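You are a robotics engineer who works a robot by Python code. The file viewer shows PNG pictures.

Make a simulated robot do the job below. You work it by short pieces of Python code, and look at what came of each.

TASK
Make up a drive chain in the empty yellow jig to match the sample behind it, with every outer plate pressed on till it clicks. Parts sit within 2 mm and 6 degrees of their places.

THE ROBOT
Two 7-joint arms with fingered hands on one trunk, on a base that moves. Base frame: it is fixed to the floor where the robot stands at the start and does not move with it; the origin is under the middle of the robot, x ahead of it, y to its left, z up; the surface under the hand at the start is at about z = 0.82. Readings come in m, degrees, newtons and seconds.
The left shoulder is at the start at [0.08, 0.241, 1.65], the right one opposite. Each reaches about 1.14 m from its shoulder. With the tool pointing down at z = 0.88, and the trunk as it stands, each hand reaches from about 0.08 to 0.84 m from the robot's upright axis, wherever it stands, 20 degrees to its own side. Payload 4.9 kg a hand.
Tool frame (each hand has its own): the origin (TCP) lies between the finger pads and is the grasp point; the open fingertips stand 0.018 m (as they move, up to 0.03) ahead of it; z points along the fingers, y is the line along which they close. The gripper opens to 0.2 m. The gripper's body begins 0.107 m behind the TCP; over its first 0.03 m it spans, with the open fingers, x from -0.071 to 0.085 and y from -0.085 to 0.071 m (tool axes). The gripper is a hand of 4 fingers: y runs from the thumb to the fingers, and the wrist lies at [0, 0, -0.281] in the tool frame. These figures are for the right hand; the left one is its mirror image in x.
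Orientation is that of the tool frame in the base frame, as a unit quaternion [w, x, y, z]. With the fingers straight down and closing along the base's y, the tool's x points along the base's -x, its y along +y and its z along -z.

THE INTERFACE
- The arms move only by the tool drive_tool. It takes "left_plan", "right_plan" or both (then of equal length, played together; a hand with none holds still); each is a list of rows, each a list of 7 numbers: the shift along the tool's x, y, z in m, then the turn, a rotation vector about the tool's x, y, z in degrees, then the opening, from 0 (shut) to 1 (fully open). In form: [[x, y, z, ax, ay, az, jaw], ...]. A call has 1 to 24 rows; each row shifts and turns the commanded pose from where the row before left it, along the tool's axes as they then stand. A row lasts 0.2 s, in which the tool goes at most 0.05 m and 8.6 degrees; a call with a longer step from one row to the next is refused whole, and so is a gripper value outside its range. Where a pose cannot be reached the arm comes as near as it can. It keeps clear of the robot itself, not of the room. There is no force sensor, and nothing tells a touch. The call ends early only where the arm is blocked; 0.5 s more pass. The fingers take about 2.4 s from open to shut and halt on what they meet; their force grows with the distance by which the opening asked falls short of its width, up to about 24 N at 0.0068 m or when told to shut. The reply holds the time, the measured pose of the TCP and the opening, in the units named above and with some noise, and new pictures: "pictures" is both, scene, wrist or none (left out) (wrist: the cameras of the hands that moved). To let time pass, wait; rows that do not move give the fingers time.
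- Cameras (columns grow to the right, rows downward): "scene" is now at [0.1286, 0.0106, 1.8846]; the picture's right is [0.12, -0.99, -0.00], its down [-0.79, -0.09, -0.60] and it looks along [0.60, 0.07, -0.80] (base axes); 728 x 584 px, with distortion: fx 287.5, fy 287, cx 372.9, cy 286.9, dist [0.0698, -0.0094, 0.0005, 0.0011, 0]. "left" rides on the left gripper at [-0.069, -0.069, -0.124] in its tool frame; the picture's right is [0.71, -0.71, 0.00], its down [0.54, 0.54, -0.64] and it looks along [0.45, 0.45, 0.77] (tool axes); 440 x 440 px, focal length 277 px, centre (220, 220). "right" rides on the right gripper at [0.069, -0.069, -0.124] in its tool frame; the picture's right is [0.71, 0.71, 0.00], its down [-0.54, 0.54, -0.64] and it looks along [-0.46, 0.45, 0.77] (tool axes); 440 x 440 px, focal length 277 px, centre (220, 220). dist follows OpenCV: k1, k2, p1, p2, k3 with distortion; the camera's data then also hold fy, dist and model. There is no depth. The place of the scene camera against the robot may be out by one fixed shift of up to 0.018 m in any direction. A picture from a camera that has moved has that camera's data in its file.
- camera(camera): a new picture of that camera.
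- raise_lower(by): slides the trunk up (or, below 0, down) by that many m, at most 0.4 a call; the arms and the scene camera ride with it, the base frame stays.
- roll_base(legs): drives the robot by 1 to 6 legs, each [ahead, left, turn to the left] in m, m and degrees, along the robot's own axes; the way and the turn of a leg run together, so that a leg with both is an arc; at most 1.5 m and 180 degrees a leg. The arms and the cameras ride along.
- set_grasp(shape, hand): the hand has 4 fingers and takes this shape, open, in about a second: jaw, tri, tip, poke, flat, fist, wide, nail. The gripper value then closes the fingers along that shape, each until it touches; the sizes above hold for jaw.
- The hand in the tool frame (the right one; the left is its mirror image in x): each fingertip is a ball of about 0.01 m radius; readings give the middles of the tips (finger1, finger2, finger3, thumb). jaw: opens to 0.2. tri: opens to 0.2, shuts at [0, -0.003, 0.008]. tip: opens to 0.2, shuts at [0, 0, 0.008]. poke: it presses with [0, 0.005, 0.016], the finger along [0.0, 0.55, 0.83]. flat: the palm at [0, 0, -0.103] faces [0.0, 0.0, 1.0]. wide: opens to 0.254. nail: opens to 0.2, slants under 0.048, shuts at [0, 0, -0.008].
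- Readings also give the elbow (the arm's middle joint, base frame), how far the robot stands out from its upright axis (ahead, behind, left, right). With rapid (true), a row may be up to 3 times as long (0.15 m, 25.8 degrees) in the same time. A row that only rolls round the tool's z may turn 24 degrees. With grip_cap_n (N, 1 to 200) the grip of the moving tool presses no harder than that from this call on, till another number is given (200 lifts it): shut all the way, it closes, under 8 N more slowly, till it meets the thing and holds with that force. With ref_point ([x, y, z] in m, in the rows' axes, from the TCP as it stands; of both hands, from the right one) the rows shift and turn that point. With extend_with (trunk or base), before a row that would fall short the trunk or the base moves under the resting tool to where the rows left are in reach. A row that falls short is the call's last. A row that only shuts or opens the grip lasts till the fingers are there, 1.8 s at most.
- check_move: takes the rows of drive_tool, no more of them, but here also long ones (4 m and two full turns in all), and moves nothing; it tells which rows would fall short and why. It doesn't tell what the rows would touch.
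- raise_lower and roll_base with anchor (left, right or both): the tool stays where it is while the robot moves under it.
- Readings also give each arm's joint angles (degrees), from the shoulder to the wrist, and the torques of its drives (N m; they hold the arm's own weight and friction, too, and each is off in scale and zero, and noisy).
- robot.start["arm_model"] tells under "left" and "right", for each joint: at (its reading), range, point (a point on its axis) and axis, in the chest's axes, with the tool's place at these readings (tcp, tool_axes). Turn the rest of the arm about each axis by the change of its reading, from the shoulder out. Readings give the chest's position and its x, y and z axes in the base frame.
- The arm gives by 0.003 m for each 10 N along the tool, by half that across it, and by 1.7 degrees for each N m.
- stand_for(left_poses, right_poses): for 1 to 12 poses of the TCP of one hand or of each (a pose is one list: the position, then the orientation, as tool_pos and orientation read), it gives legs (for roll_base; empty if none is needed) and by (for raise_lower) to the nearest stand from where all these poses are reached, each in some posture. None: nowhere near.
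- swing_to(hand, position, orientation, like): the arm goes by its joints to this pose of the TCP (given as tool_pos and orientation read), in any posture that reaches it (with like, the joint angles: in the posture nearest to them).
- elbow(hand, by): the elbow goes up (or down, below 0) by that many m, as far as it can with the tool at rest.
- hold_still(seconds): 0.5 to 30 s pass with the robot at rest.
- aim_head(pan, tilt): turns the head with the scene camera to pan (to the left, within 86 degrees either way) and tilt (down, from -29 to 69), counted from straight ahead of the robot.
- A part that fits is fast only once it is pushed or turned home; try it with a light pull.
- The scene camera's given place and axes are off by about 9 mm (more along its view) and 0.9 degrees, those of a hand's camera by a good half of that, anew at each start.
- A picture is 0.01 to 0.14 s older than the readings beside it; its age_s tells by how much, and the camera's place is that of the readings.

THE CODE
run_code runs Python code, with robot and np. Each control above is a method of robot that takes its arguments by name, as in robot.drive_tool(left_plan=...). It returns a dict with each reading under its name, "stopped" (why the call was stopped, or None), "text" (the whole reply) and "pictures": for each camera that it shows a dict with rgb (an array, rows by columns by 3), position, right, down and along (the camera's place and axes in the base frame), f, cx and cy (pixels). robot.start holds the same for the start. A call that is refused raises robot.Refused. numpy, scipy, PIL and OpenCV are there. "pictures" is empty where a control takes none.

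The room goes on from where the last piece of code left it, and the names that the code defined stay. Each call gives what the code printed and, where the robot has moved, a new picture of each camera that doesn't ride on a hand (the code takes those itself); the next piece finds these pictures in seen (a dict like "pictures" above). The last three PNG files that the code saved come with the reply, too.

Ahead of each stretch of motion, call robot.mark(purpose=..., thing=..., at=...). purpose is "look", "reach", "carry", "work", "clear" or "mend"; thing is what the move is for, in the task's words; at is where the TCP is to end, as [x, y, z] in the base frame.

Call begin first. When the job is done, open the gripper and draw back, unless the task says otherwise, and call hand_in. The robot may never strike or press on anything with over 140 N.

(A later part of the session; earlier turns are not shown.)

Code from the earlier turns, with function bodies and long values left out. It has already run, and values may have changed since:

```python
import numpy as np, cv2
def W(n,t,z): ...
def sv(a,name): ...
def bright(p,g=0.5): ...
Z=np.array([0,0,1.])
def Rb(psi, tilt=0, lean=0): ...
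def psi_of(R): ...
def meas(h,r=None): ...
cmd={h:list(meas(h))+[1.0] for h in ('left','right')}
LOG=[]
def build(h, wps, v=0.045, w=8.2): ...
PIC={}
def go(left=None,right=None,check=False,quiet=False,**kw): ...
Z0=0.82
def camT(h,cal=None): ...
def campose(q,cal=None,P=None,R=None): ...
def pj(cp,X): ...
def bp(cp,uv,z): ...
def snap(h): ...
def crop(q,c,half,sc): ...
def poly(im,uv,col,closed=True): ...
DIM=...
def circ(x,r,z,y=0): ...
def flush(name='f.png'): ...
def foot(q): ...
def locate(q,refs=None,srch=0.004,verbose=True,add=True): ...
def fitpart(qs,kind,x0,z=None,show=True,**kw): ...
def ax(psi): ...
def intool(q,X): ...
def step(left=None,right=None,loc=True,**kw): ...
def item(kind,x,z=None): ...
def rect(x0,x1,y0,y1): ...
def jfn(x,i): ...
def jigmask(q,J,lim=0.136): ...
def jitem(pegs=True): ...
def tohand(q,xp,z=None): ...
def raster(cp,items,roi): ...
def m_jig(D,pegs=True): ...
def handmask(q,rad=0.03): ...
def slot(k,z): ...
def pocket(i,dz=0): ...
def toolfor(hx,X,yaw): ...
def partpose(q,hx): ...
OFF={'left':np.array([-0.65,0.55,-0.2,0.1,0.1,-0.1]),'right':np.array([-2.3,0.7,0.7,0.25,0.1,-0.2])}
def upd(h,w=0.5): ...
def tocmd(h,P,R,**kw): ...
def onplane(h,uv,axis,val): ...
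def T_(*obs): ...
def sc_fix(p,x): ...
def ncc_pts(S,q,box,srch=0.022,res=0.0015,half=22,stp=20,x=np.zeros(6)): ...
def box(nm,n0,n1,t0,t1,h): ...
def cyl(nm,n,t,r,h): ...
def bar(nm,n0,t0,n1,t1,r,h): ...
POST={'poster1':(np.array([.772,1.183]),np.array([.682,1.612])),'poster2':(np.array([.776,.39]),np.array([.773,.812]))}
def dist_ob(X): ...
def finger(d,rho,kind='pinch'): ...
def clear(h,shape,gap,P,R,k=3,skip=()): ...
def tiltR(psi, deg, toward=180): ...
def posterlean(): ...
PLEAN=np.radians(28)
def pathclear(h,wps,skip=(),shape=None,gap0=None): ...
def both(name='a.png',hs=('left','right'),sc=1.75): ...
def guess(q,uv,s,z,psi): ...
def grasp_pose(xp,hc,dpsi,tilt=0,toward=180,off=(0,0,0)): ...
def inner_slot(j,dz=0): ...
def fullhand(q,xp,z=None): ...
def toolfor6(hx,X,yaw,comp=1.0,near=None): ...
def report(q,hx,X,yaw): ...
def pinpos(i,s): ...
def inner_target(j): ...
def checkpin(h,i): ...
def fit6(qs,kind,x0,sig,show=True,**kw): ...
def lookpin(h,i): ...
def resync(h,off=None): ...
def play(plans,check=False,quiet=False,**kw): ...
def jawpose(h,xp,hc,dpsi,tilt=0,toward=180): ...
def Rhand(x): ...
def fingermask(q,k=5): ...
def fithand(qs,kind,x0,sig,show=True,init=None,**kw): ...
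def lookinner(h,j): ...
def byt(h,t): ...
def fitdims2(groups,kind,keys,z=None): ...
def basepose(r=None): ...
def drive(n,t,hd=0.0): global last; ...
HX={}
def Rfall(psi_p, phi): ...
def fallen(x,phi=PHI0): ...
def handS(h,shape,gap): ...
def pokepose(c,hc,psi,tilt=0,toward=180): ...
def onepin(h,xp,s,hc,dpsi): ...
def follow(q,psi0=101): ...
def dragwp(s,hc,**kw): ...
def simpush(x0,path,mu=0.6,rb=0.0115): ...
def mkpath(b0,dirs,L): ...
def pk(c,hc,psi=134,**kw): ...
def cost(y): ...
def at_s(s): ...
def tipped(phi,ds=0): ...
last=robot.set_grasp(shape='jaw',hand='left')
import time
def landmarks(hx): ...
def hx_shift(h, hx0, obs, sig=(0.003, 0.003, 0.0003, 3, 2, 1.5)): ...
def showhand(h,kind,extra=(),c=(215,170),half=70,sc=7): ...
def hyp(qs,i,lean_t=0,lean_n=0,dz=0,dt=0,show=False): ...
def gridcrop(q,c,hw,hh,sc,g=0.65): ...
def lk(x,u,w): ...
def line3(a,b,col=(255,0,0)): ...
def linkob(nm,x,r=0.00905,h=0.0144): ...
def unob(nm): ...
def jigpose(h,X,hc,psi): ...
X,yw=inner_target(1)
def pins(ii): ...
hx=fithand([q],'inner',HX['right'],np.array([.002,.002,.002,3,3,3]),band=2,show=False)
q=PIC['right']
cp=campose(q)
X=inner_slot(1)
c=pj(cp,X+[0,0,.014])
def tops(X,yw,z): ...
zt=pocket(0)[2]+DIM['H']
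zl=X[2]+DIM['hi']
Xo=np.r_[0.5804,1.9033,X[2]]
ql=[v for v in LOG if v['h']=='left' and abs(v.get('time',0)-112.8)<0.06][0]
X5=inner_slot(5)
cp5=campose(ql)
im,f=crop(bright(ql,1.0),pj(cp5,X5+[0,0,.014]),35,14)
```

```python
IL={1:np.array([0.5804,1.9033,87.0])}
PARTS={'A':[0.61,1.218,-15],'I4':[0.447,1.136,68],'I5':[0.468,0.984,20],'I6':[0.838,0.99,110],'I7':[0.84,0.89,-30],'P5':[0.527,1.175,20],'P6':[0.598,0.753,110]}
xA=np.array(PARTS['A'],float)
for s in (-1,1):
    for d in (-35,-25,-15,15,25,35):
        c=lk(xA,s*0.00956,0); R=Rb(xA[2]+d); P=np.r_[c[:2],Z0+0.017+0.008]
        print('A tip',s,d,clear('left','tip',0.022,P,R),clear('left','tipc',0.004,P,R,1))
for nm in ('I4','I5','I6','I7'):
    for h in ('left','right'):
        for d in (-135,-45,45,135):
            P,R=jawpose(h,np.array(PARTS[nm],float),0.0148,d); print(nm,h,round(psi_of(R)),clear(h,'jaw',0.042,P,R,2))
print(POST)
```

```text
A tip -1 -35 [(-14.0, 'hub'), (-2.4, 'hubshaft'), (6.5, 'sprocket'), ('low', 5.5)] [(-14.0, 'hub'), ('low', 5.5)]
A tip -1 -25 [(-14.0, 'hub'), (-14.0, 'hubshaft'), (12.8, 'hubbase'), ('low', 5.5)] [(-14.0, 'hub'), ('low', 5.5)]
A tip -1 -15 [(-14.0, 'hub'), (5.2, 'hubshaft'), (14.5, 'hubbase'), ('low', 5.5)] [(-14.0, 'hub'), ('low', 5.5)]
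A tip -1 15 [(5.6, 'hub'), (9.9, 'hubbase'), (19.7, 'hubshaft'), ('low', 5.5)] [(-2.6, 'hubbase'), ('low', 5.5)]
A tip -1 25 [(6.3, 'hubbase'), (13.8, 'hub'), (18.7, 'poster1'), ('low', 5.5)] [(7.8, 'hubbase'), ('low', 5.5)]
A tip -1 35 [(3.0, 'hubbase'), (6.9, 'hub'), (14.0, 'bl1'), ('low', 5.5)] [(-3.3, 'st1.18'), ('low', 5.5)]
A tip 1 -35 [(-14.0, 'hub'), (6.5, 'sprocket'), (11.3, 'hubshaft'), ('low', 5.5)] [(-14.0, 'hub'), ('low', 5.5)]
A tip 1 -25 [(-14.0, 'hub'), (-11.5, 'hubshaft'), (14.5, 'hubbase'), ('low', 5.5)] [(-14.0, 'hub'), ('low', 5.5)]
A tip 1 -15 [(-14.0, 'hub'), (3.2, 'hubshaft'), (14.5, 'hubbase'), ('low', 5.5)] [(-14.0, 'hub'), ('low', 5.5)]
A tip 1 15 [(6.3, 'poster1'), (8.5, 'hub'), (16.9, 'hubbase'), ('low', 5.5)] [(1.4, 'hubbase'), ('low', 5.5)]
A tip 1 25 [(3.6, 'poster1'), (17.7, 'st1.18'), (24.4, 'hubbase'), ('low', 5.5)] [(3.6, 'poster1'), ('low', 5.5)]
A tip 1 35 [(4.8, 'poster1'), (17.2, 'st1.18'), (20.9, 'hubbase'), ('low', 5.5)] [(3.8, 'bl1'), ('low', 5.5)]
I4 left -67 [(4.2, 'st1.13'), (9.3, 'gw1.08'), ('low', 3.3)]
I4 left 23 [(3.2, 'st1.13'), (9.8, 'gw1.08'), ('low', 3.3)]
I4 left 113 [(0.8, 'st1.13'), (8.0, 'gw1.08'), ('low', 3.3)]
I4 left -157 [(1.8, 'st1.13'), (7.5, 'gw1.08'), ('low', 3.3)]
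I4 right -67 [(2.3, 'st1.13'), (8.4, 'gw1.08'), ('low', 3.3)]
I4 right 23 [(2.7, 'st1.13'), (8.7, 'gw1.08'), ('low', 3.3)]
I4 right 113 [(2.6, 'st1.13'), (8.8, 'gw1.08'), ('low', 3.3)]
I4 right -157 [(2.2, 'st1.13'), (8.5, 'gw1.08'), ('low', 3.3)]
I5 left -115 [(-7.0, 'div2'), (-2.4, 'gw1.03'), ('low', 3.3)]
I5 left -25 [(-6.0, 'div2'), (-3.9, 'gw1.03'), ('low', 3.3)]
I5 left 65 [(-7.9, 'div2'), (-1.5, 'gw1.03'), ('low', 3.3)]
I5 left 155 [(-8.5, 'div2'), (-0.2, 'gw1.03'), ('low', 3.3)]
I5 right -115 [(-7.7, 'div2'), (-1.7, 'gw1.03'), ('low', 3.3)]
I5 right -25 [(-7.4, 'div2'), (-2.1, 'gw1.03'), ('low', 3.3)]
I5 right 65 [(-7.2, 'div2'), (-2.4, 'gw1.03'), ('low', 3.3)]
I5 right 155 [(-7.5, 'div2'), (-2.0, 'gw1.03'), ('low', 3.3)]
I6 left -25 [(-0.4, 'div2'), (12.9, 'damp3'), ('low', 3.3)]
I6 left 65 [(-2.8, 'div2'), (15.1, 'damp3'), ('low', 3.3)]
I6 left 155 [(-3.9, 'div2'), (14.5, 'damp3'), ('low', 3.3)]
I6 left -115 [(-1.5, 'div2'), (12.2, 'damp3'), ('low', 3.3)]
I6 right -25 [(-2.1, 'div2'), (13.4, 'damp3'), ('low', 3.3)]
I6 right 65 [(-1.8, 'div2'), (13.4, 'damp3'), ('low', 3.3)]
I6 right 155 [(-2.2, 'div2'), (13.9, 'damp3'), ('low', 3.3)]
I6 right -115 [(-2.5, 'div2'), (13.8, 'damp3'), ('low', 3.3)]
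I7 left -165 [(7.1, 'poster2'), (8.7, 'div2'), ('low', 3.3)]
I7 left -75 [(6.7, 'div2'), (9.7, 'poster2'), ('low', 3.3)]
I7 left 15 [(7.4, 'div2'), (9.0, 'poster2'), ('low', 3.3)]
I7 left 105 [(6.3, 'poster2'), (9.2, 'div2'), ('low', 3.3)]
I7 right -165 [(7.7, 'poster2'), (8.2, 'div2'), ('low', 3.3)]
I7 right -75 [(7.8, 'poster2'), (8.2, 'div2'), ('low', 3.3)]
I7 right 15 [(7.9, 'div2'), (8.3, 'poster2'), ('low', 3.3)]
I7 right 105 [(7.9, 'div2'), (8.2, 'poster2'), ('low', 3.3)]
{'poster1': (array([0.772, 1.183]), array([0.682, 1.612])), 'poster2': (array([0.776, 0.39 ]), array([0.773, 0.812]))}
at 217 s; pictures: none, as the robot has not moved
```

```python
robot.mark(purpose='clear',thing='inner link',at=list(W(0.58,1.84,1.02)))
pr=cmd['right'][0]
step(right=[dict(p=pr+[0,0,0.012]),dict(p=pr+[0,0,0.045]),dict(p=[0.58,1.84,1.02],R=Rb(100),g=0.21)],loc=True)
QJ=PIC['right']
robot.mark(purpose='reach',thing='pin link and inner link',at=list(W(0.62,1.216,0.9)))
drive(0.055,1.07)
for h in cmd: locate(snap(h),srch=0.008)
both()
```

```text
t 219.9 chest z 1.4157
right p [0.5764 1.8391 1.0244] err mm [-3.6 -0.9  4.4] psi 100.1 rot err [-0.56 -0.53  0.07] gap 0.041 q [50.3, 86.2, -104.3, 128.3, 77.2, -81.7, 69.4]
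    tips [[0.0304, -0.0003, 0.0083], [-0.0005, 0.0299, 0.0078], [-0.0313, -0.0001, 0.0078], [0.0, -0.0308, 0.0074]]
right located n 236 med 0.23 corr [-0.14  0.57 -0.88  0.14  0.09 -0.05] P [0.5766 1.8406 1.0228] P-cmd [-3.42  0.59  2.81] [-0.44 -0.42  0.02]
base [0.0536 1.0708 0.    ] 0.3 None t 224.8
left located n 81 med 0.26 corr [-2.3  -1.07 -0.42 -0.02 -0.05  0.05] P [0.4913 1.2912 1.0177] P-cmd [-1.94  1.33 -2.27] [-0.15  0.24  0.71]
right located n 116 med 0.19 corr [ 0.3   0.3  -3.2   0.04 -0.04  0.01] P [0.5716 0.9004 1.0195] P-cmd [-3.99  0.92 -0.51] [-0.44 -0.47  0.1 ]
at 225 s; pictures: scene, a.png
```

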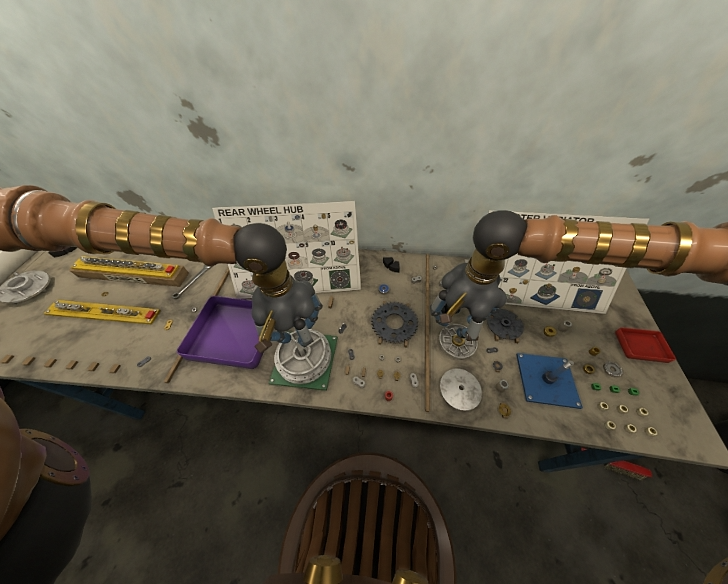

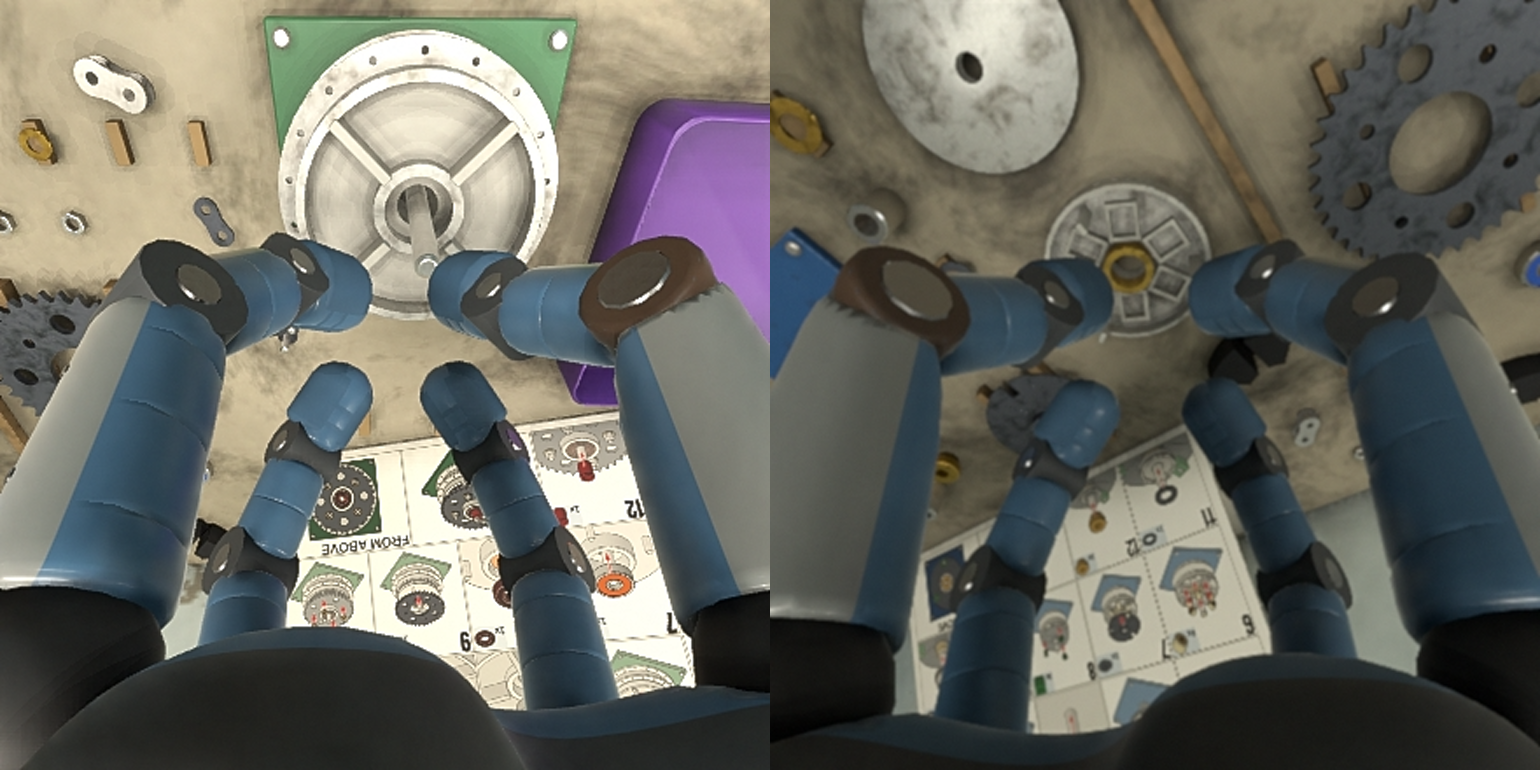

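```python
print(last['chest position'],meas('right')[0],meas('left')[0],PLEAN)
ql,qr=PIC['left'],PIC['right']
xI4=fitpart([ql],'inner',guess(ql,(113,85),1.75,0.012,60),blurs=(2,1,0))
xP5=fitpart([ql],'plate',guess(ql,(214,221),1.75,0.002,20),blurs=(2,1,0))
xI7=fitpart([qr],'inner',guess(qr,(1307-770,431),1.75,0.014,-30),blurs=(1.5,0.7))
flush()
im=cv2.resize(bright(qr,0.7)['rgb'],None,fx=2.5,fy=2.5,interpolation=cv2.INTER_CUBIC); cp=campose(qr)
a,b=POST['poster2']; u=np.r_[(b-a)/np.linalg.norm(b-a),0]; back=np.array([u[1],-u[0],0]); v=Z*np.cos(PLEAN)+back*np.sin(PLEAN)
line3(np.r_[a,Z0],np.r_[b,Z0]); line3(np.r_[b,Z0],np.r_[b,Z0]+v*0.2)
for t in (0.941,0.953): line3([0.45,t,Z0+0.012],[0.96,t,Z0+0.012],(255,255,0))
sv(im,'a.png')
```

```text
[0.7236, 0.7874, 1.4164] [0.572  0.8985 1.0218] [0.4936 1.292  1.0181] 0.4886921905584123
inner [ 0.4467  1.1376 66.6168] sd [0.03 0.03 0.16] rms 9.6
plate [ 0.5276  1.1737 22.9068] sd [0.05 0.04 0.25] rms 8.0
inner [  0.8343   0.8929 -38.1502] sd [0.21 0.15 0.93] rms 4.3
at 225 s; pictures: f.png, a.png
```

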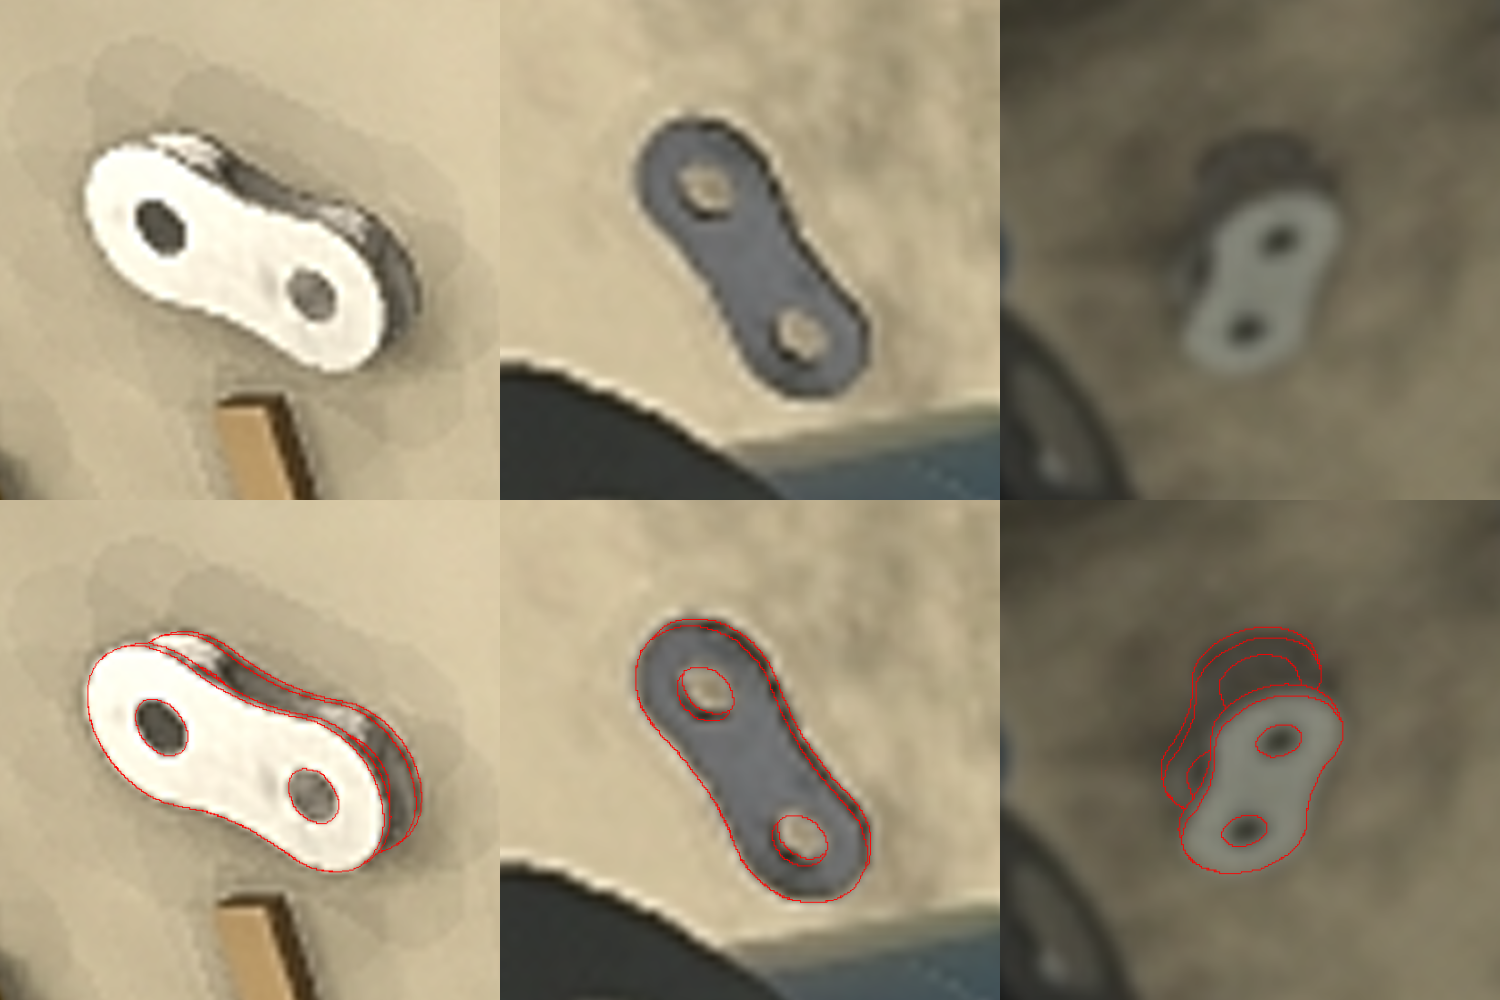

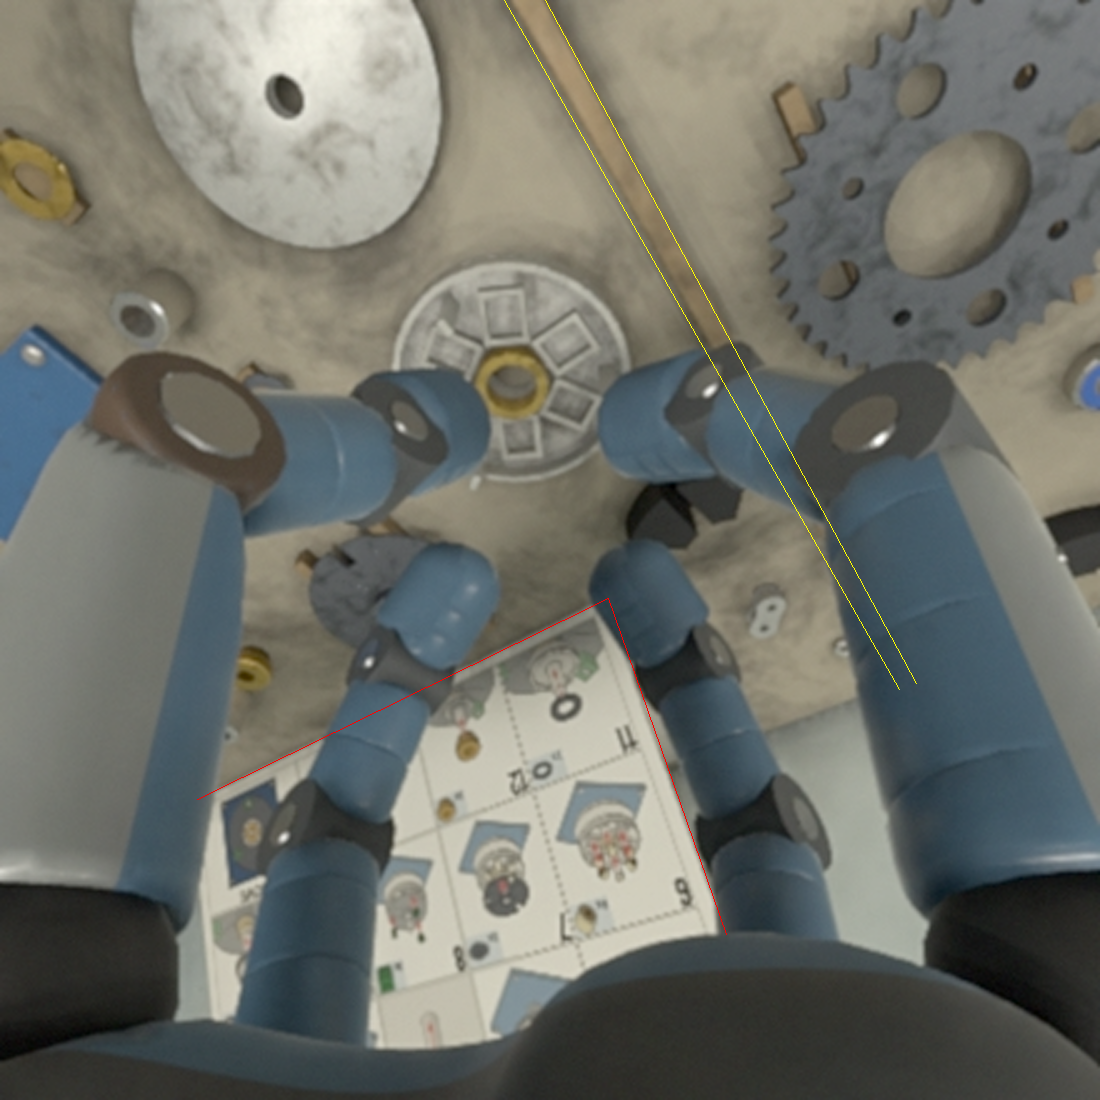

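```python
c=bp(campose(qr),np.array([842,648])/2.5-0.5,Z0+0.004); print(c); cyl('nutx',c[0],c[1],0.009,0.009)
OFF['right'][:3]=[-3,0,2]; upd('left',1)
Pr,Rr=jawpose('right',xI7,0.0148,135); print(clear('right','jaw',0.042,Pr,Rr))
wr=[tocmd('right',[0.76,0.935,0.975],Rr),tocmd('right',Pr+[-0.005,0.02,0.06],Rr),tocmd('right',Pr+[0,0.008,0.026],Rr,v=0.02)]
Pl,Rl=onepin('left',xA,1,0.0175,45); print(clear('left','jaw',0.034,Pl,Rl))
wl=[tocmd('left',Pl+[-0.02,0.0,0.14],Rl),tocmd('left',Pl+[0,0,0.035],Rl,v=0.03)]
pathclear('right',wr); pathclear('left',wl); print(len(build('left',wl)),len(build('right',wr)))
r=go(wl,wr,check=True)
```

```text
[0.9034 0.9213 0.8225]
[(4.7, 'div2'), (11.5, 'poster2'), (14.9, 'damp4'), ('low', 3.3)]
[(11.9, 'hub'), (12.9, 'hubbase'), (37.6, 'bl1'), ('low', 6.0)]
right path clearance (11.4, 'poster2', 'row', 9, 'of', 10) low 28.9
left path clearance (30.8, 'hub', 'row', 6, 'of', 7) low 40.9
7 10
every row is in reach
left fingertips at the last pose, as now bent (base frame): [[1.227, 0.553, 0.871], [1.248, 0.522, 0.871], [1.278, 0.545, 0.871], [1.257, 0.575, 0.871]]
right fingertips at the last pose, as now bent (base frame): [[1.234, 0.193, 0.862], [1.242, 0.151, 0.862], [1.2, 0.141, 0.862], [1.191, 0.184, 0.863]]
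at 225 s; pictures: scene
```

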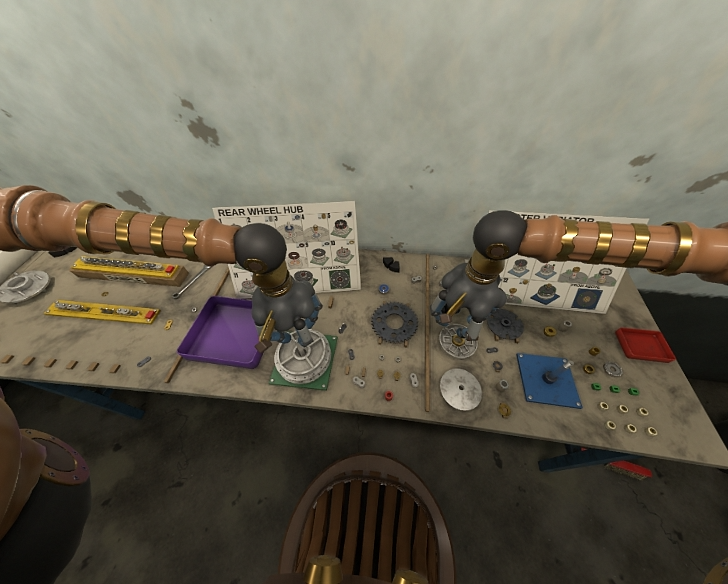

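```python
step(wl,wr); upd('left',1); upd('right',1)
xA=fitpart([PIC['left']],'pin',xA,blurs=(3,2,1,0)); xI7=fitpart([PIC['right']],'inner',xI7,blurs=(2,1,0)); flush(); both()
```

```text
t 227.8 chest z 1.4167
left p [0.6196 1.2193 0.8775] err mm [ 0.3  4.6 -3.7] psi 30.2 rot err [-0.31  0.27  0.94] gap 0.0342 q [43.0, 79.2, -116.4, 111.8, 68.8, -70.2, 15.3]
    tips [[-0.0259, -0.0002, 0.0081], [0.0001, 0.0274, 0.0071], [0.0258, -0.0005, 0.0077], [-0.0006, -0.0273, 0.0074]]
right p [0.8331 0.9019 0.8689] err mm [-4.   0.7  3.6] psi 96.8 rot err [-0.53 -0.53 -0.03] gap 0.041 q [29.7, 74.4, -103.8, 71.4, 79.1, -72.4, 38.6]
    tips [[0.0304, -0.0003, 0.0083], [-0.0005, 0.0299, 0.0078], [-0.0313, -0.0001, 0.0078], [0.0, -0.0308, 0.0074]]
left located n 53 med 0.17 corr [-3.01 -0.16 -0.13  0.01 -0.03  0.  ] P [0.617  1.2197 0.8781] P-cmd [-2.22  5.02 -3.2 ] [-0.32  0.28  0.99]
right not located 4 P [0.8334 0.9025 0.869 ] P-cmd [-3.72  1.29  3.73]
pin [  0.6101   1.2171 -22.7668] sd [0.04 0.04 0.25] rms 10.2
inner [  0.8362   0.8931 -37.6   ] sd [0.06 0.06 0.26] rms 5.7
at 228 s; pictures: scene, f.png, a.png
```

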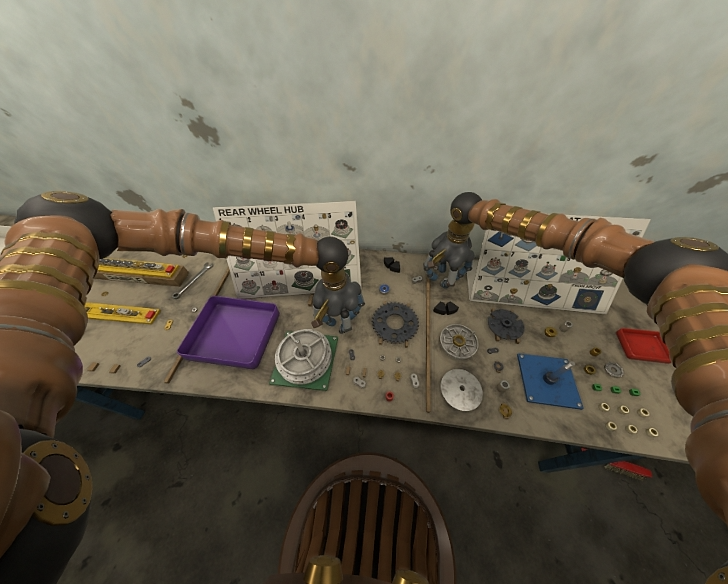

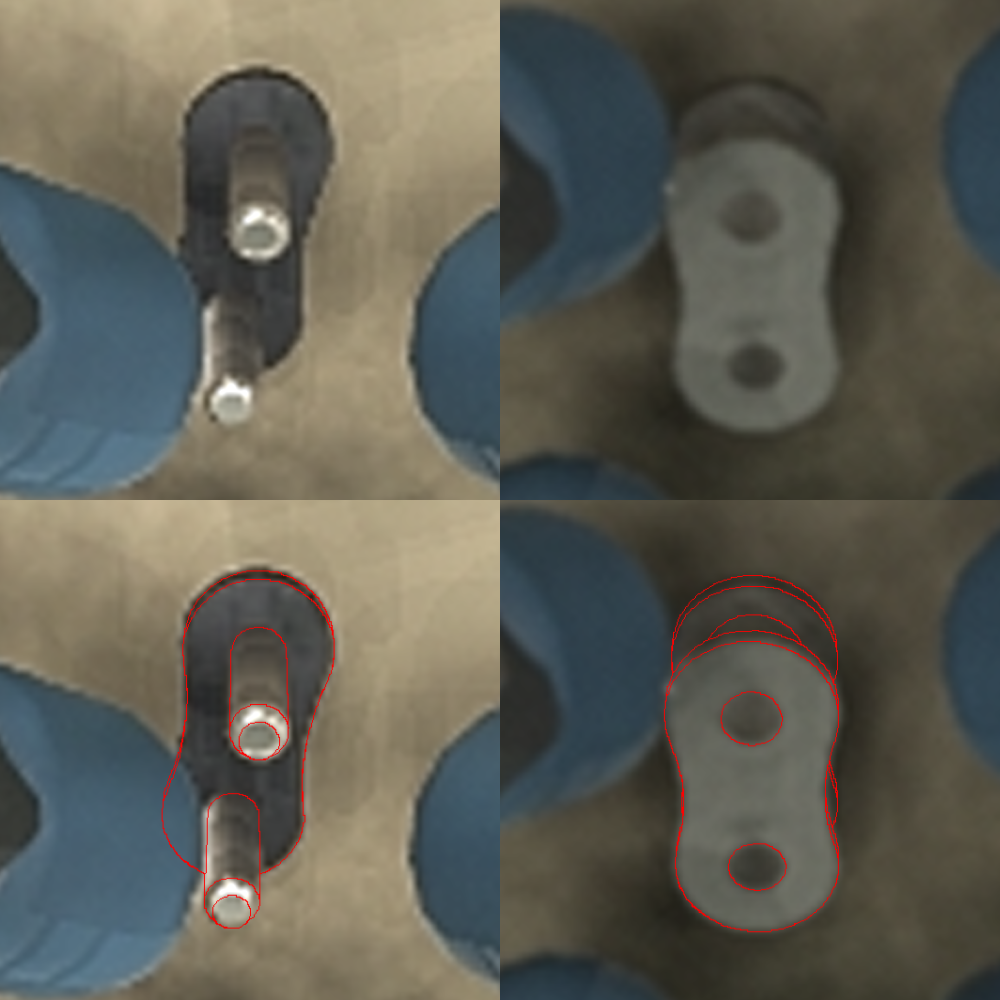

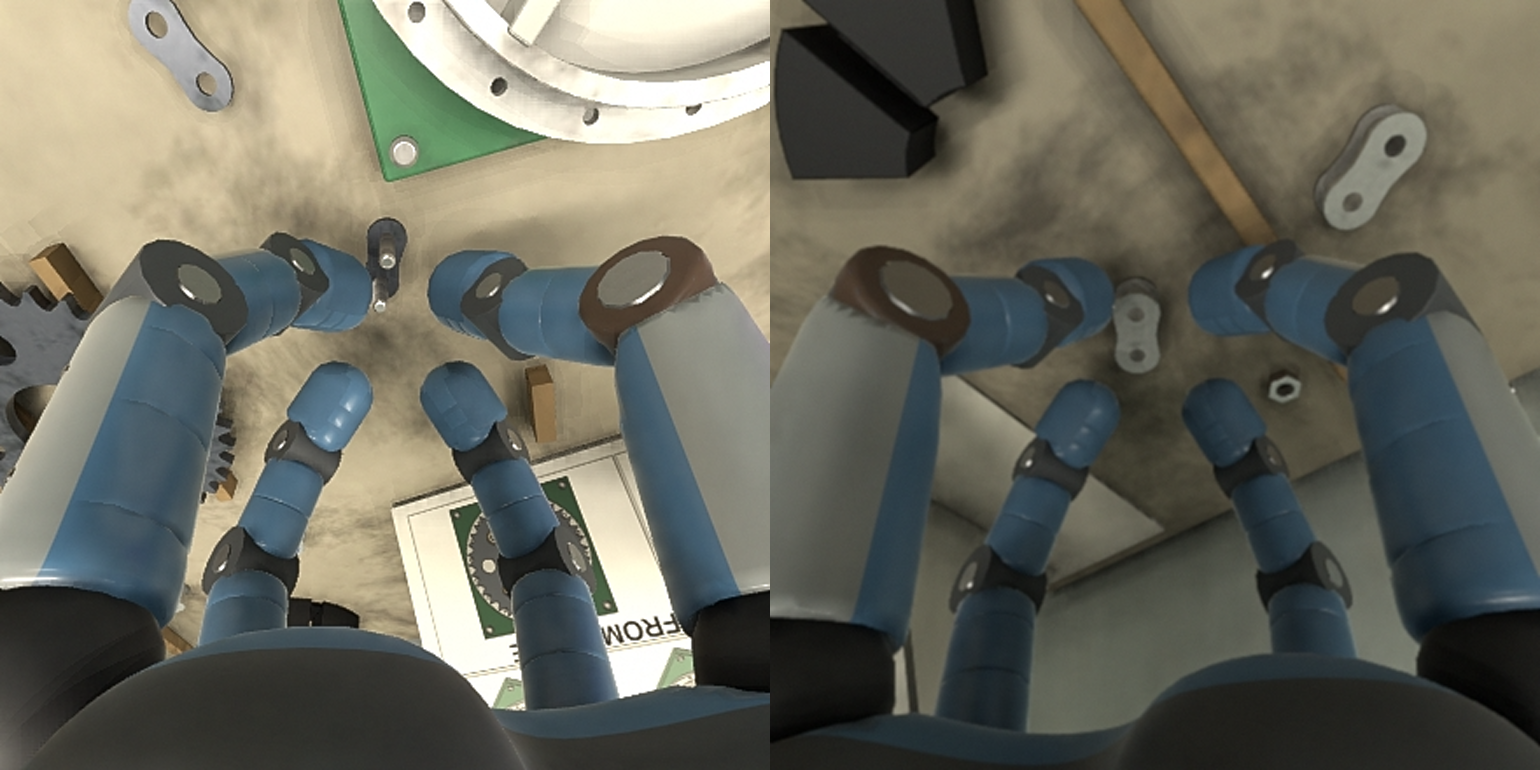

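```python
qr=PIC['right']
xI6=fitpart([qr],'inner',guess(qr,(1372-770,172),1.75,0.014,110),blurs=(2,1,0),show=False)
OFF['right'][2]-=0.5
Pr,Rr=jawpose('right',xI7,0.0148,135); Pl,Rl=onepin('left',xA,1,0.0172,45)
print(clear('right','jaw',0.042,Pr,Rr),clear('left','jaw',0.034,Pl,Rl))
wr=[tocmd('right',Pr+[0,0,0.017],Rr,n=2),tocmd('right',Pr,Rr,n=4)]
wl=[tocmd('left',Pl+[0,0,0.022],Rl,n=2),tocmd('left',Pl,Rl,n=4)]
pathclear('right',wr); pathclear('left',wl)
step(wl,wr)
QO={h:PIC[h] for h in cmd}
H0={}
H0['left']=fithand([QO['left']],'pin',fullhand(QO['left'],xA),np.array([.002,.002,.0003,4,0.5,0.5]),band=2)
H0['right']=fithand([QO['right']],'inner',fullhand(QO['right'],xI7),np.array([.002,.002,.001,4,0.5,0.5]),band=2); flush()
print(landmarks(H0['left'])*1e3)
```

```text
inner [  0.8354   0.9905 115.1883] sd [0.02 0.02 0.12] rms 5.3
[(4.6, 'div2'), (11.2, 'poster2'), (16.4, 'damp4'), ('low', 3.3)] [(15.0, 'hubbase'), (17.1, 'hub'), (37.9, 'sprocket'), ('low', 5.7)]
right path clearance (4.9, 'div2', 'row', 5, 'of', 6) low 3.0
left path clearance (14.5, 'hubbase', 'row', 5, 'of', 6) low 5.5
t 229.4 chest z 1.4169
left p [0.6194 1.2147 0.8441] err mm [ 0.1  5.5 -2.8] psi 22.2 rot err [-0.47  0.32  0.91] gap 0.0342 q [41.1, 77.8, -119.3, 109.1, 67.1, -67.2, 7.9]
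    tips [[-0.0259, -0.0002, 0.0081], [0.0001, 0.0274, 0.0071], [0.0258, -0.0005, 0.0077], [-0.0006, -0.0273, 0.0074]]
right p [0.8369 0.8939 0.8429] err mm [-2.7  1.8  4.9] psi 97.8 rot err [-0.54 -0.33  0.34] gap 0.041 q [29.4, 73.0, -105.1, 68.5, 78.8, -70.0, 35.8]
    tips [[0.0304, -0.0003, 0.0083], [-0.0005, 0.0299, 0.0078], [-0.0313, -0.0001, 0.0078], [0.0, -0.0308, 0.0074]]
left located n 48 med 0.27 corr [-3.   -0.02  0.3   0.   -0.06  0.02] P [0.6168 1.2138 0.8444] P-cmd [-2.53  4.61 -2.48] [-0.42  0.21  0.94]
right located n 18 med 0.30 corr [-0.28 -1.63  0.33 -0.    0.    0.02] P [0.837  0.8929 0.8423] P-cmd [-2.65  0.81  4.21] [-0.57 -0.34  0.32]
in hand [-4.96 -5.63 25.88] [-44.4  -0.3  -0.2] sd [0.04 0.05 0.3  0.24 0.25 0.27] rms 10.2
in hand [ 0.22 -0.51 23.84] [44.5 -0.3  0.7] sd [0.03 0.03 0.4  0.14 0.32 0.24] rms 4.9
[[  1.8945   0.9301   3.4534]
 [-11.7585 -12.4551   3.5169]
 [  1.8707   1.0498  23.553 ]
 [-11.7823 -12.3355  23.6166]]
at 229 s; pictures: scene, f.png
```

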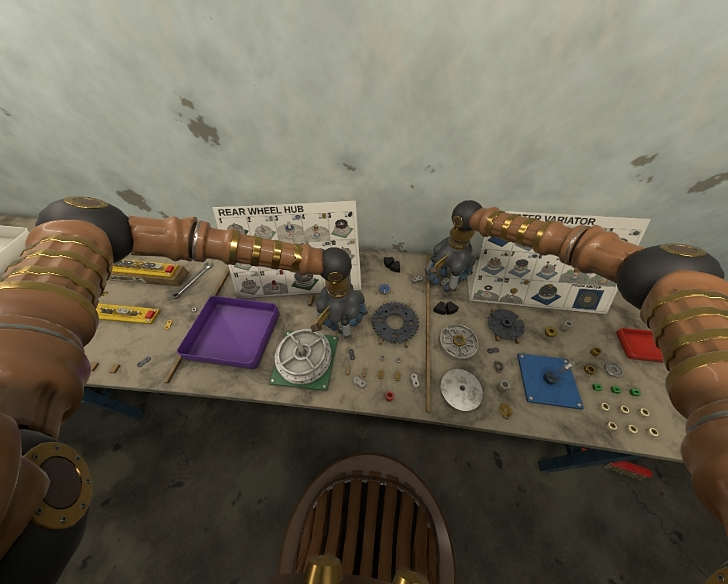

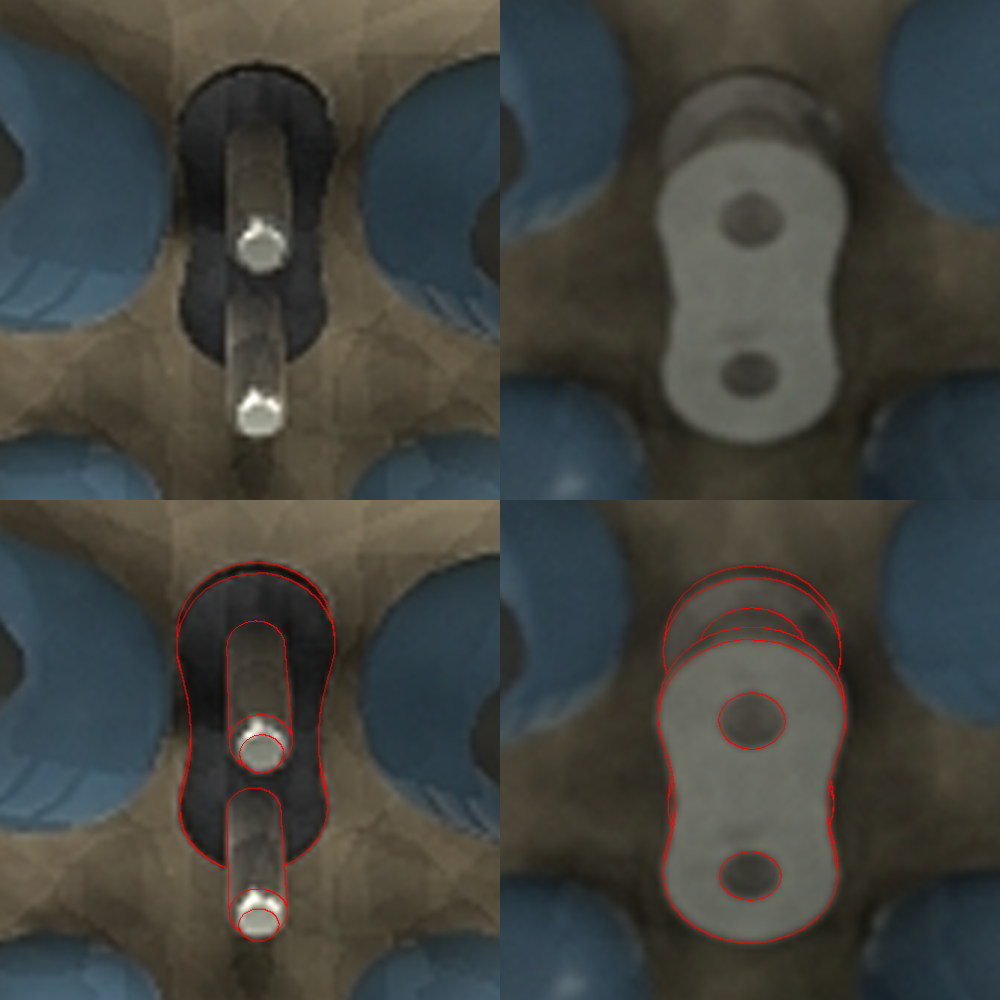

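```python
step([dict(g=0.0,n=9)],[dict(p=cmd['right'][0]+[0,0,-0.0012]),dict(g=0.0,n=8)],grip_cap_n=6)
time.sleep(0.5)
Q1={h:locate(snap(h),add=False) for h in cmd}
HX['right']=fithand([Q1['right']],'inner',fullhand(Q1['right'],xI7),np.array([.002,.002,.0006,5,3,3]),band=2,show=False)
robot.mark(purpose='carry',thing='pin link and inner link',at=list(W(0.58,2.0,0.86)))
step([dict(p=cmd['left'][0]+[0,0,0.015],n=3)],[dict(p=cmd['right'][0]+[0,0.002,0.015],n=3)])
HX['right']=fithand([PIC['right']],'inner',HX['right'],np.array([.002,.002,.002,5,4,4]),band=2); flush()
sv(np.hstack([gridcrop(v,(228,190),20,42,11) for v in (QO['left'],Q1['left'],PIC['left'])]),'a.png')
```

```text
t 232.2 chest z 1.4168
left p [0.6191 1.2145 0.8442] err mm [-0.2  5.3 -2.7] psi 22.2 rot err [-0.47  0.32  0.91] gap 0.0001 q [41.1, 77.8, -119.3, 109.1, 67.0, -67.2, 7.9]
    tips [[-0.0097, 0.0001, 0.0072], [0.0001, 0.012, 0.0097], [0.0116, 0.0, 0.0087], [-0.0006, -0.0093, 0.0089]]
right p [0.8367 0.8928 0.8411] err mm [-3.   0.7  4.3] psi 97.8 rot err [-0.65 -0.29  0.34] gap 0.0228 q [29.5, 73.0, -105.2, 68.8, 78.7, -70.0, 36.0]
    tips [[0.0215, -0.0001, 0.0085], [0.0004, 0.02, 0.0081], [-0.0208, -0.0009, 0.0075], [-0.0005, -0.021, 0.0072]]
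left located n 101 med 0.25 corr [-3.11 -0.03  0.47  0.   -0.06 -0.01] P [0.6164 1.2136 0.8447] P-cmd [-2.88  4.4  -2.2 ] [-0.43  0.2   0.92]
right located n 44 med 0.22 corr [ 0.3  -0.26  0.07  0.04 -0.01  0.01] P [0.8363 0.8931 0.8419] P-cmd [-3.41  1.    5.02] [-0.54 -0.36  0.31]
left located n 180 med 0.18 corr [-3.11 -0.02  0.45 -0.   -0.08  0.01] P [0.6164 1.2136 0.8446] P-cmd [-2.87  4.41 -2.23] [-0.43  0.19  0.93]
right located n 78 med 0.16 corr [ 0.3  -0.26  0.07  0.05  0.01  0.01] P [0.8363 0.8931 0.8419] P-cmd [-3.41  0.99  5.01] [-0.53 -0.35  0.31]
in hand [-0.34  0.29 23.4 ] [44.2 -0.6  1.1] sd [0.07 0.06 0.54 0.37 0.83 0.38] rms 4.3
t 233.3 chest z 1.4168
left p [0.6207 1.2143 0.8604] err mm [ 1.4  5.1 -1.5] psi 22.2 rot err [-0.42  0.22  0.91] gap 0.0001 q [41.4, 78.8, -118.2, 110.2, 68.0, -68.2, 8.0]
    tips [[-0.0097, 0.0001, 0.0072], [0.0001, 0.0106, 0.0085], [0.0107, -0.0001, 0.0097], [-0.0006, -0.0093, 0.0089]]
right p [0.8379 0.8946 0.8574] err mm [-1.8  0.6  5.6] psi 97.8 rot err [-0.59 -0.43  0.34] gap 0.0224 q [29.8, 73.9, -104.4, 70.1, 78.9, -71.2, 36.6]
    tips [[0.0215, -0.0001, 0.0085], [0.0004, 0.02, 0.0081], [-0.0202, 0.0004, 0.0073], [-0.0005, -0.021, 0.0072]]
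left located n 18 med 0.32 corr [-3.34 -0.48 -0.2   0.    0.   -0.04] P [0.6177 1.2137 0.8596] P-cmd [-1.61  4.56 -2.24] [-0.4   0.21  0.85]
right located n 71 med 0.22 corr [-0.23 -0.8   0.43  0.01  0.01 -0.01] P [0.8369 0.8952 0.8575] P-cmd [-2.76  1.14  5.7 ] [-0.53 -0.4   0.24]
in hand [-0.25  0.08 23.42] [45.  -0.1  1.3] sd [0.05 0.04 0.7  0.26 0.92 0.4 ] rms 3.8
at 233 s; pictures: scene, f.png, a.png
```

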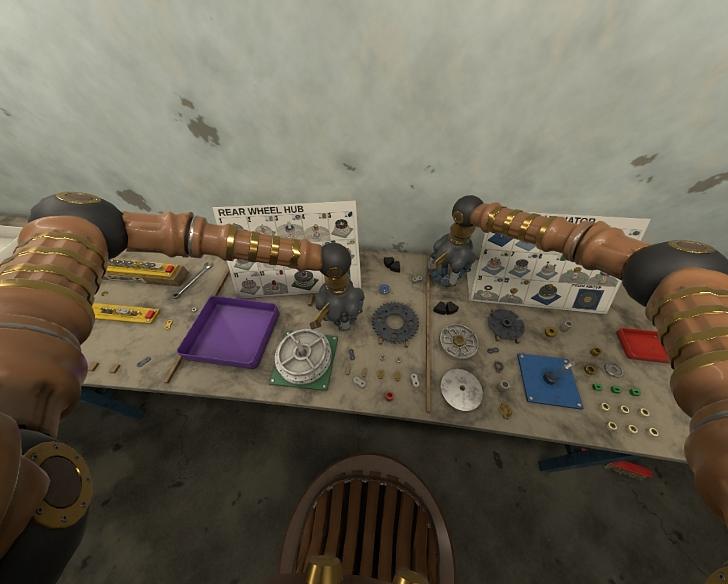

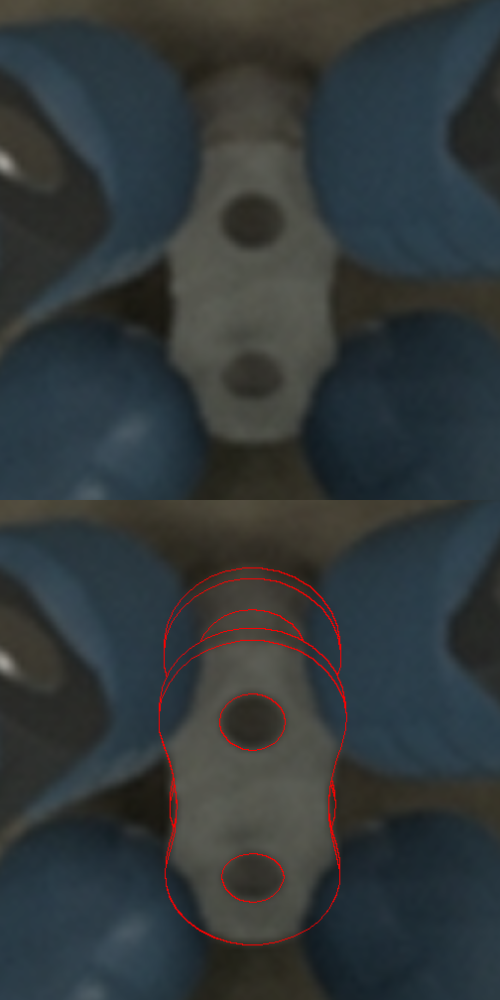

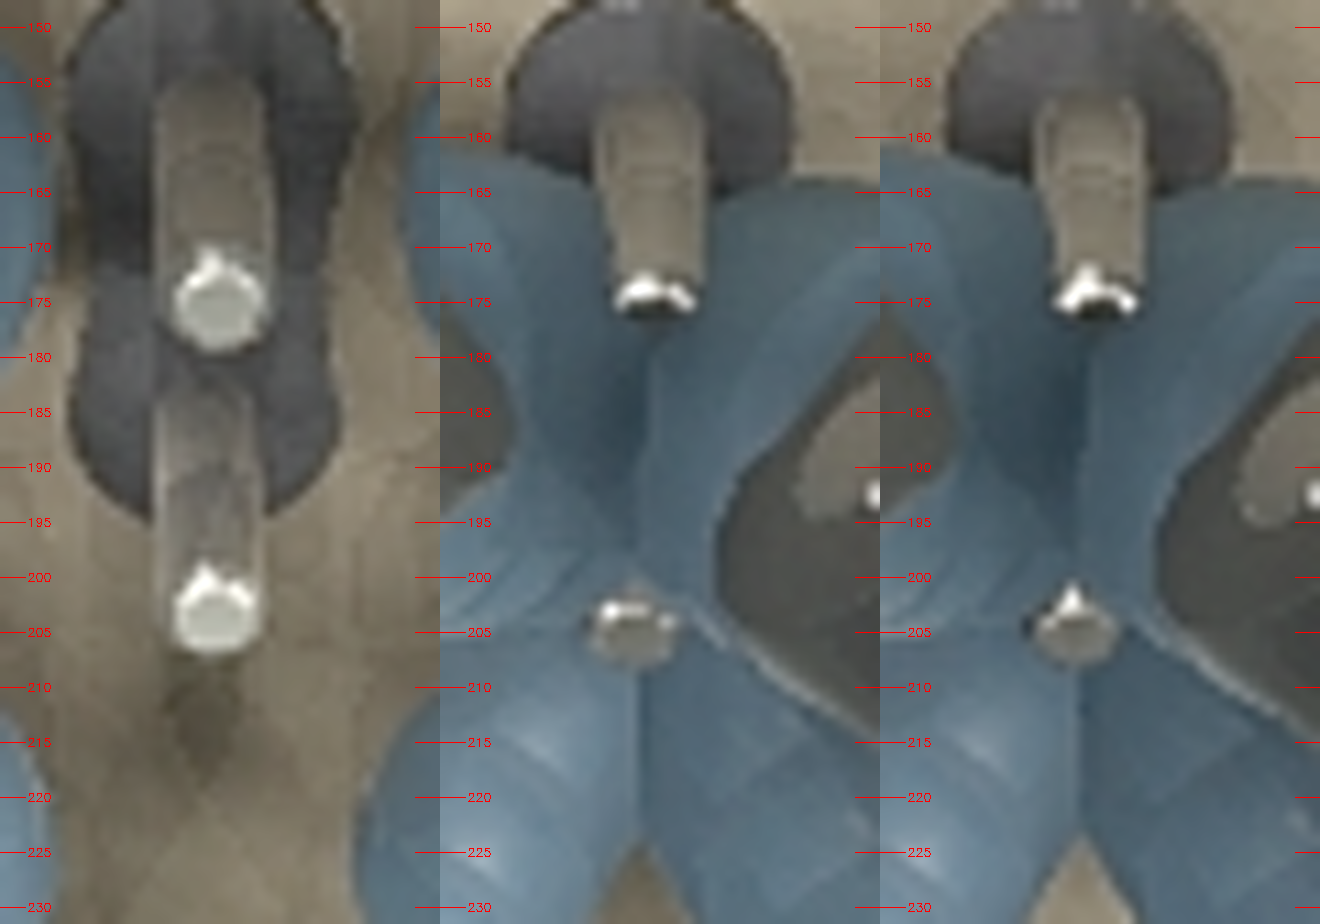

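```python
u=pj(camT('left'),landmarks(H0['left'])); nr=int(np.argmin(u[:2,1]))
HX['left']=hx_shift('left',H0['left'],{nr:(-0.3,1.0),1-nr:(-1.7,1.1),2+nr:(-0.2,1.0)},sig=(.003,.003,.0003,4,1.5,1))
pl=cmd['left'][0]; pr=cmd['right'][0]
wl=[dict(p=pl+[0,-0.005,0.05],n=2),dict(p=[0.61,1.19,0.99],R=Rb(60)),dict(p=[0.57,1.12,1.02],R=Rb(136))]
wr=[dict(p=pr+[0,0.01,0.015]),dict(p=pr+[-0.005,0.018,0.05]),dict(p=[0.74,0.915,0.99],R=Rb(90)),dict(p=[0.65,0.86,1.02],R=Rb(70)),dict(p=[0.57,0.80,1.02],R=Rb(45.5))]
pathclear('left',wl,gap0=0.0); pathclear('right',wr,gap0=0.02)
a=build('left',wl); b=build('right',wr); print([round(float(np.linalg.norm((a[min(i,len(a)-1)][0]-b[min(i,len(b)-1)][0])[:2])),3) for i in range(max(len(a),len(b)))])
r=go(wl,wr,check=True)
```

```text
[-4.83 -4.79 25.84] [-46.8  -0.1  -0.3]
left path clearance (44.8, 'hubbase', 'row', 0, 'of', 17) low 45.6
right path clearance (23.7, 'poster2', 'row', 0, 'of', 11) low 31.9
[0.374, 0.363, 0.343, 0.324, 0.308, 0.312, 0.319, 0.326, 0.337, 0.349, 0.363, 0.356, 0.348, 0.341, 0.334, 0.327, 0.32]
every row is in reach
left fingertips at the last pose, as now bent (base frame): [[1.157, 0.496, 1.01], [1.166, 0.507, 1.009], [1.154, 0.517, 1.009], [1.147, 0.505, 1.009]]
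right fingertips at the last pose, as now bent (base frame): [[0.967, 0.263, 1.016], [0.949, 0.241, 1.016], [0.925, 0.258, 1.016], [0.944, 0.281, 1.016]]
at 233 s; pictures: scene
```

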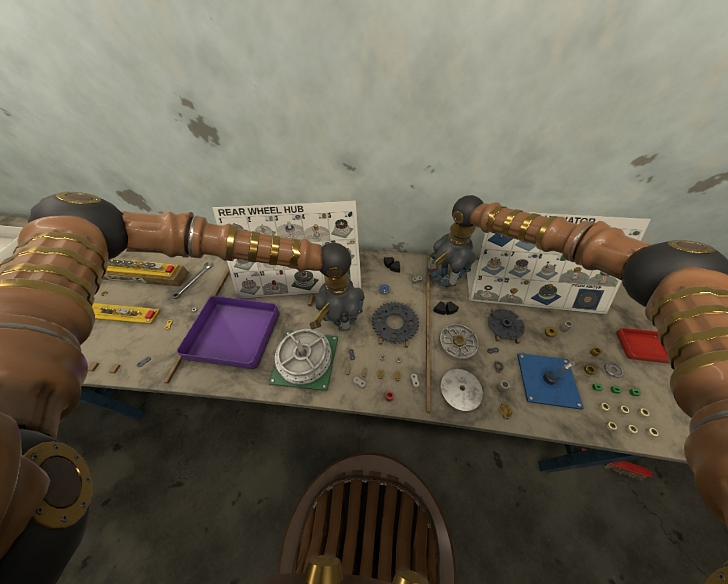

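```python
QL=PIC['left']
step(wl,wr)
hx=fithand([PIC['right']],'inner',HX['right'],np.array([.002,.002,.002,5,4,4]),band=2); flush()
sv(np.hstack([gridcrop(v,(228,182),20,42,11) for v in (QL,PIC['left'])]),'a.png')
```

```text
t 237.8 chest z 1.4198
left p [0.5722 1.1245 1.0187] err mm [ 2.2  4.5 -1.3] psi 136.6 rot err [-0.1   0.46  0.62] gap 0.0001 q [36.5, 76.2, -98.0, 122.5, 74.3, -90.7, 133.3]
    tips [[-0.0097, 0.0001, 0.0072], [0.0001, 0.0106, 0.0085], [0.0114, -0.0002, 0.0081], [-0.0006, -0.0093, 0.0089]]
right p [0.5667 0.8018 1.0237] err mm [-3.3  1.8  3.7] psi 45.5 rot err [-0.5  -0.3  -0.03] gap 0.024 q [64.6, 84.0, -103.6, 130.0, 75.8, -83.9, 111.4]
    tips [[0.0215, -0.0001, 0.0085], [0.0011, 0.0207, 0.0082], [-0.0202, 0.0004, 0.0073], [-0.0001, -0.0209, 0.0072]]
left located n 279 med 0.22 corr [-1.05 -2.28 -0.64 -0.07  0.11  0.01] P [0.5721 1.1221 1.0183] P-cmd [ 2.12  2.07 -1.66] [-0.1   0.51  0.66]
right located n 127 med 0.17 corr [-0.01  0.32 -2.3   0.02 -0.01  0.05] P [0.5664 0.8033 1.0211] P-cmd [-3.57  3.32  1.12] [-0.46 -0.33  0.14]
in hand [ 0.05 -0.23 22.69] [45.   1.6 -0.7] sd [0.14 0.07 0.71 0.63 1.08 0.49] rms 3.4
at 238 s; pictures: scene, f.png, a.png
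```

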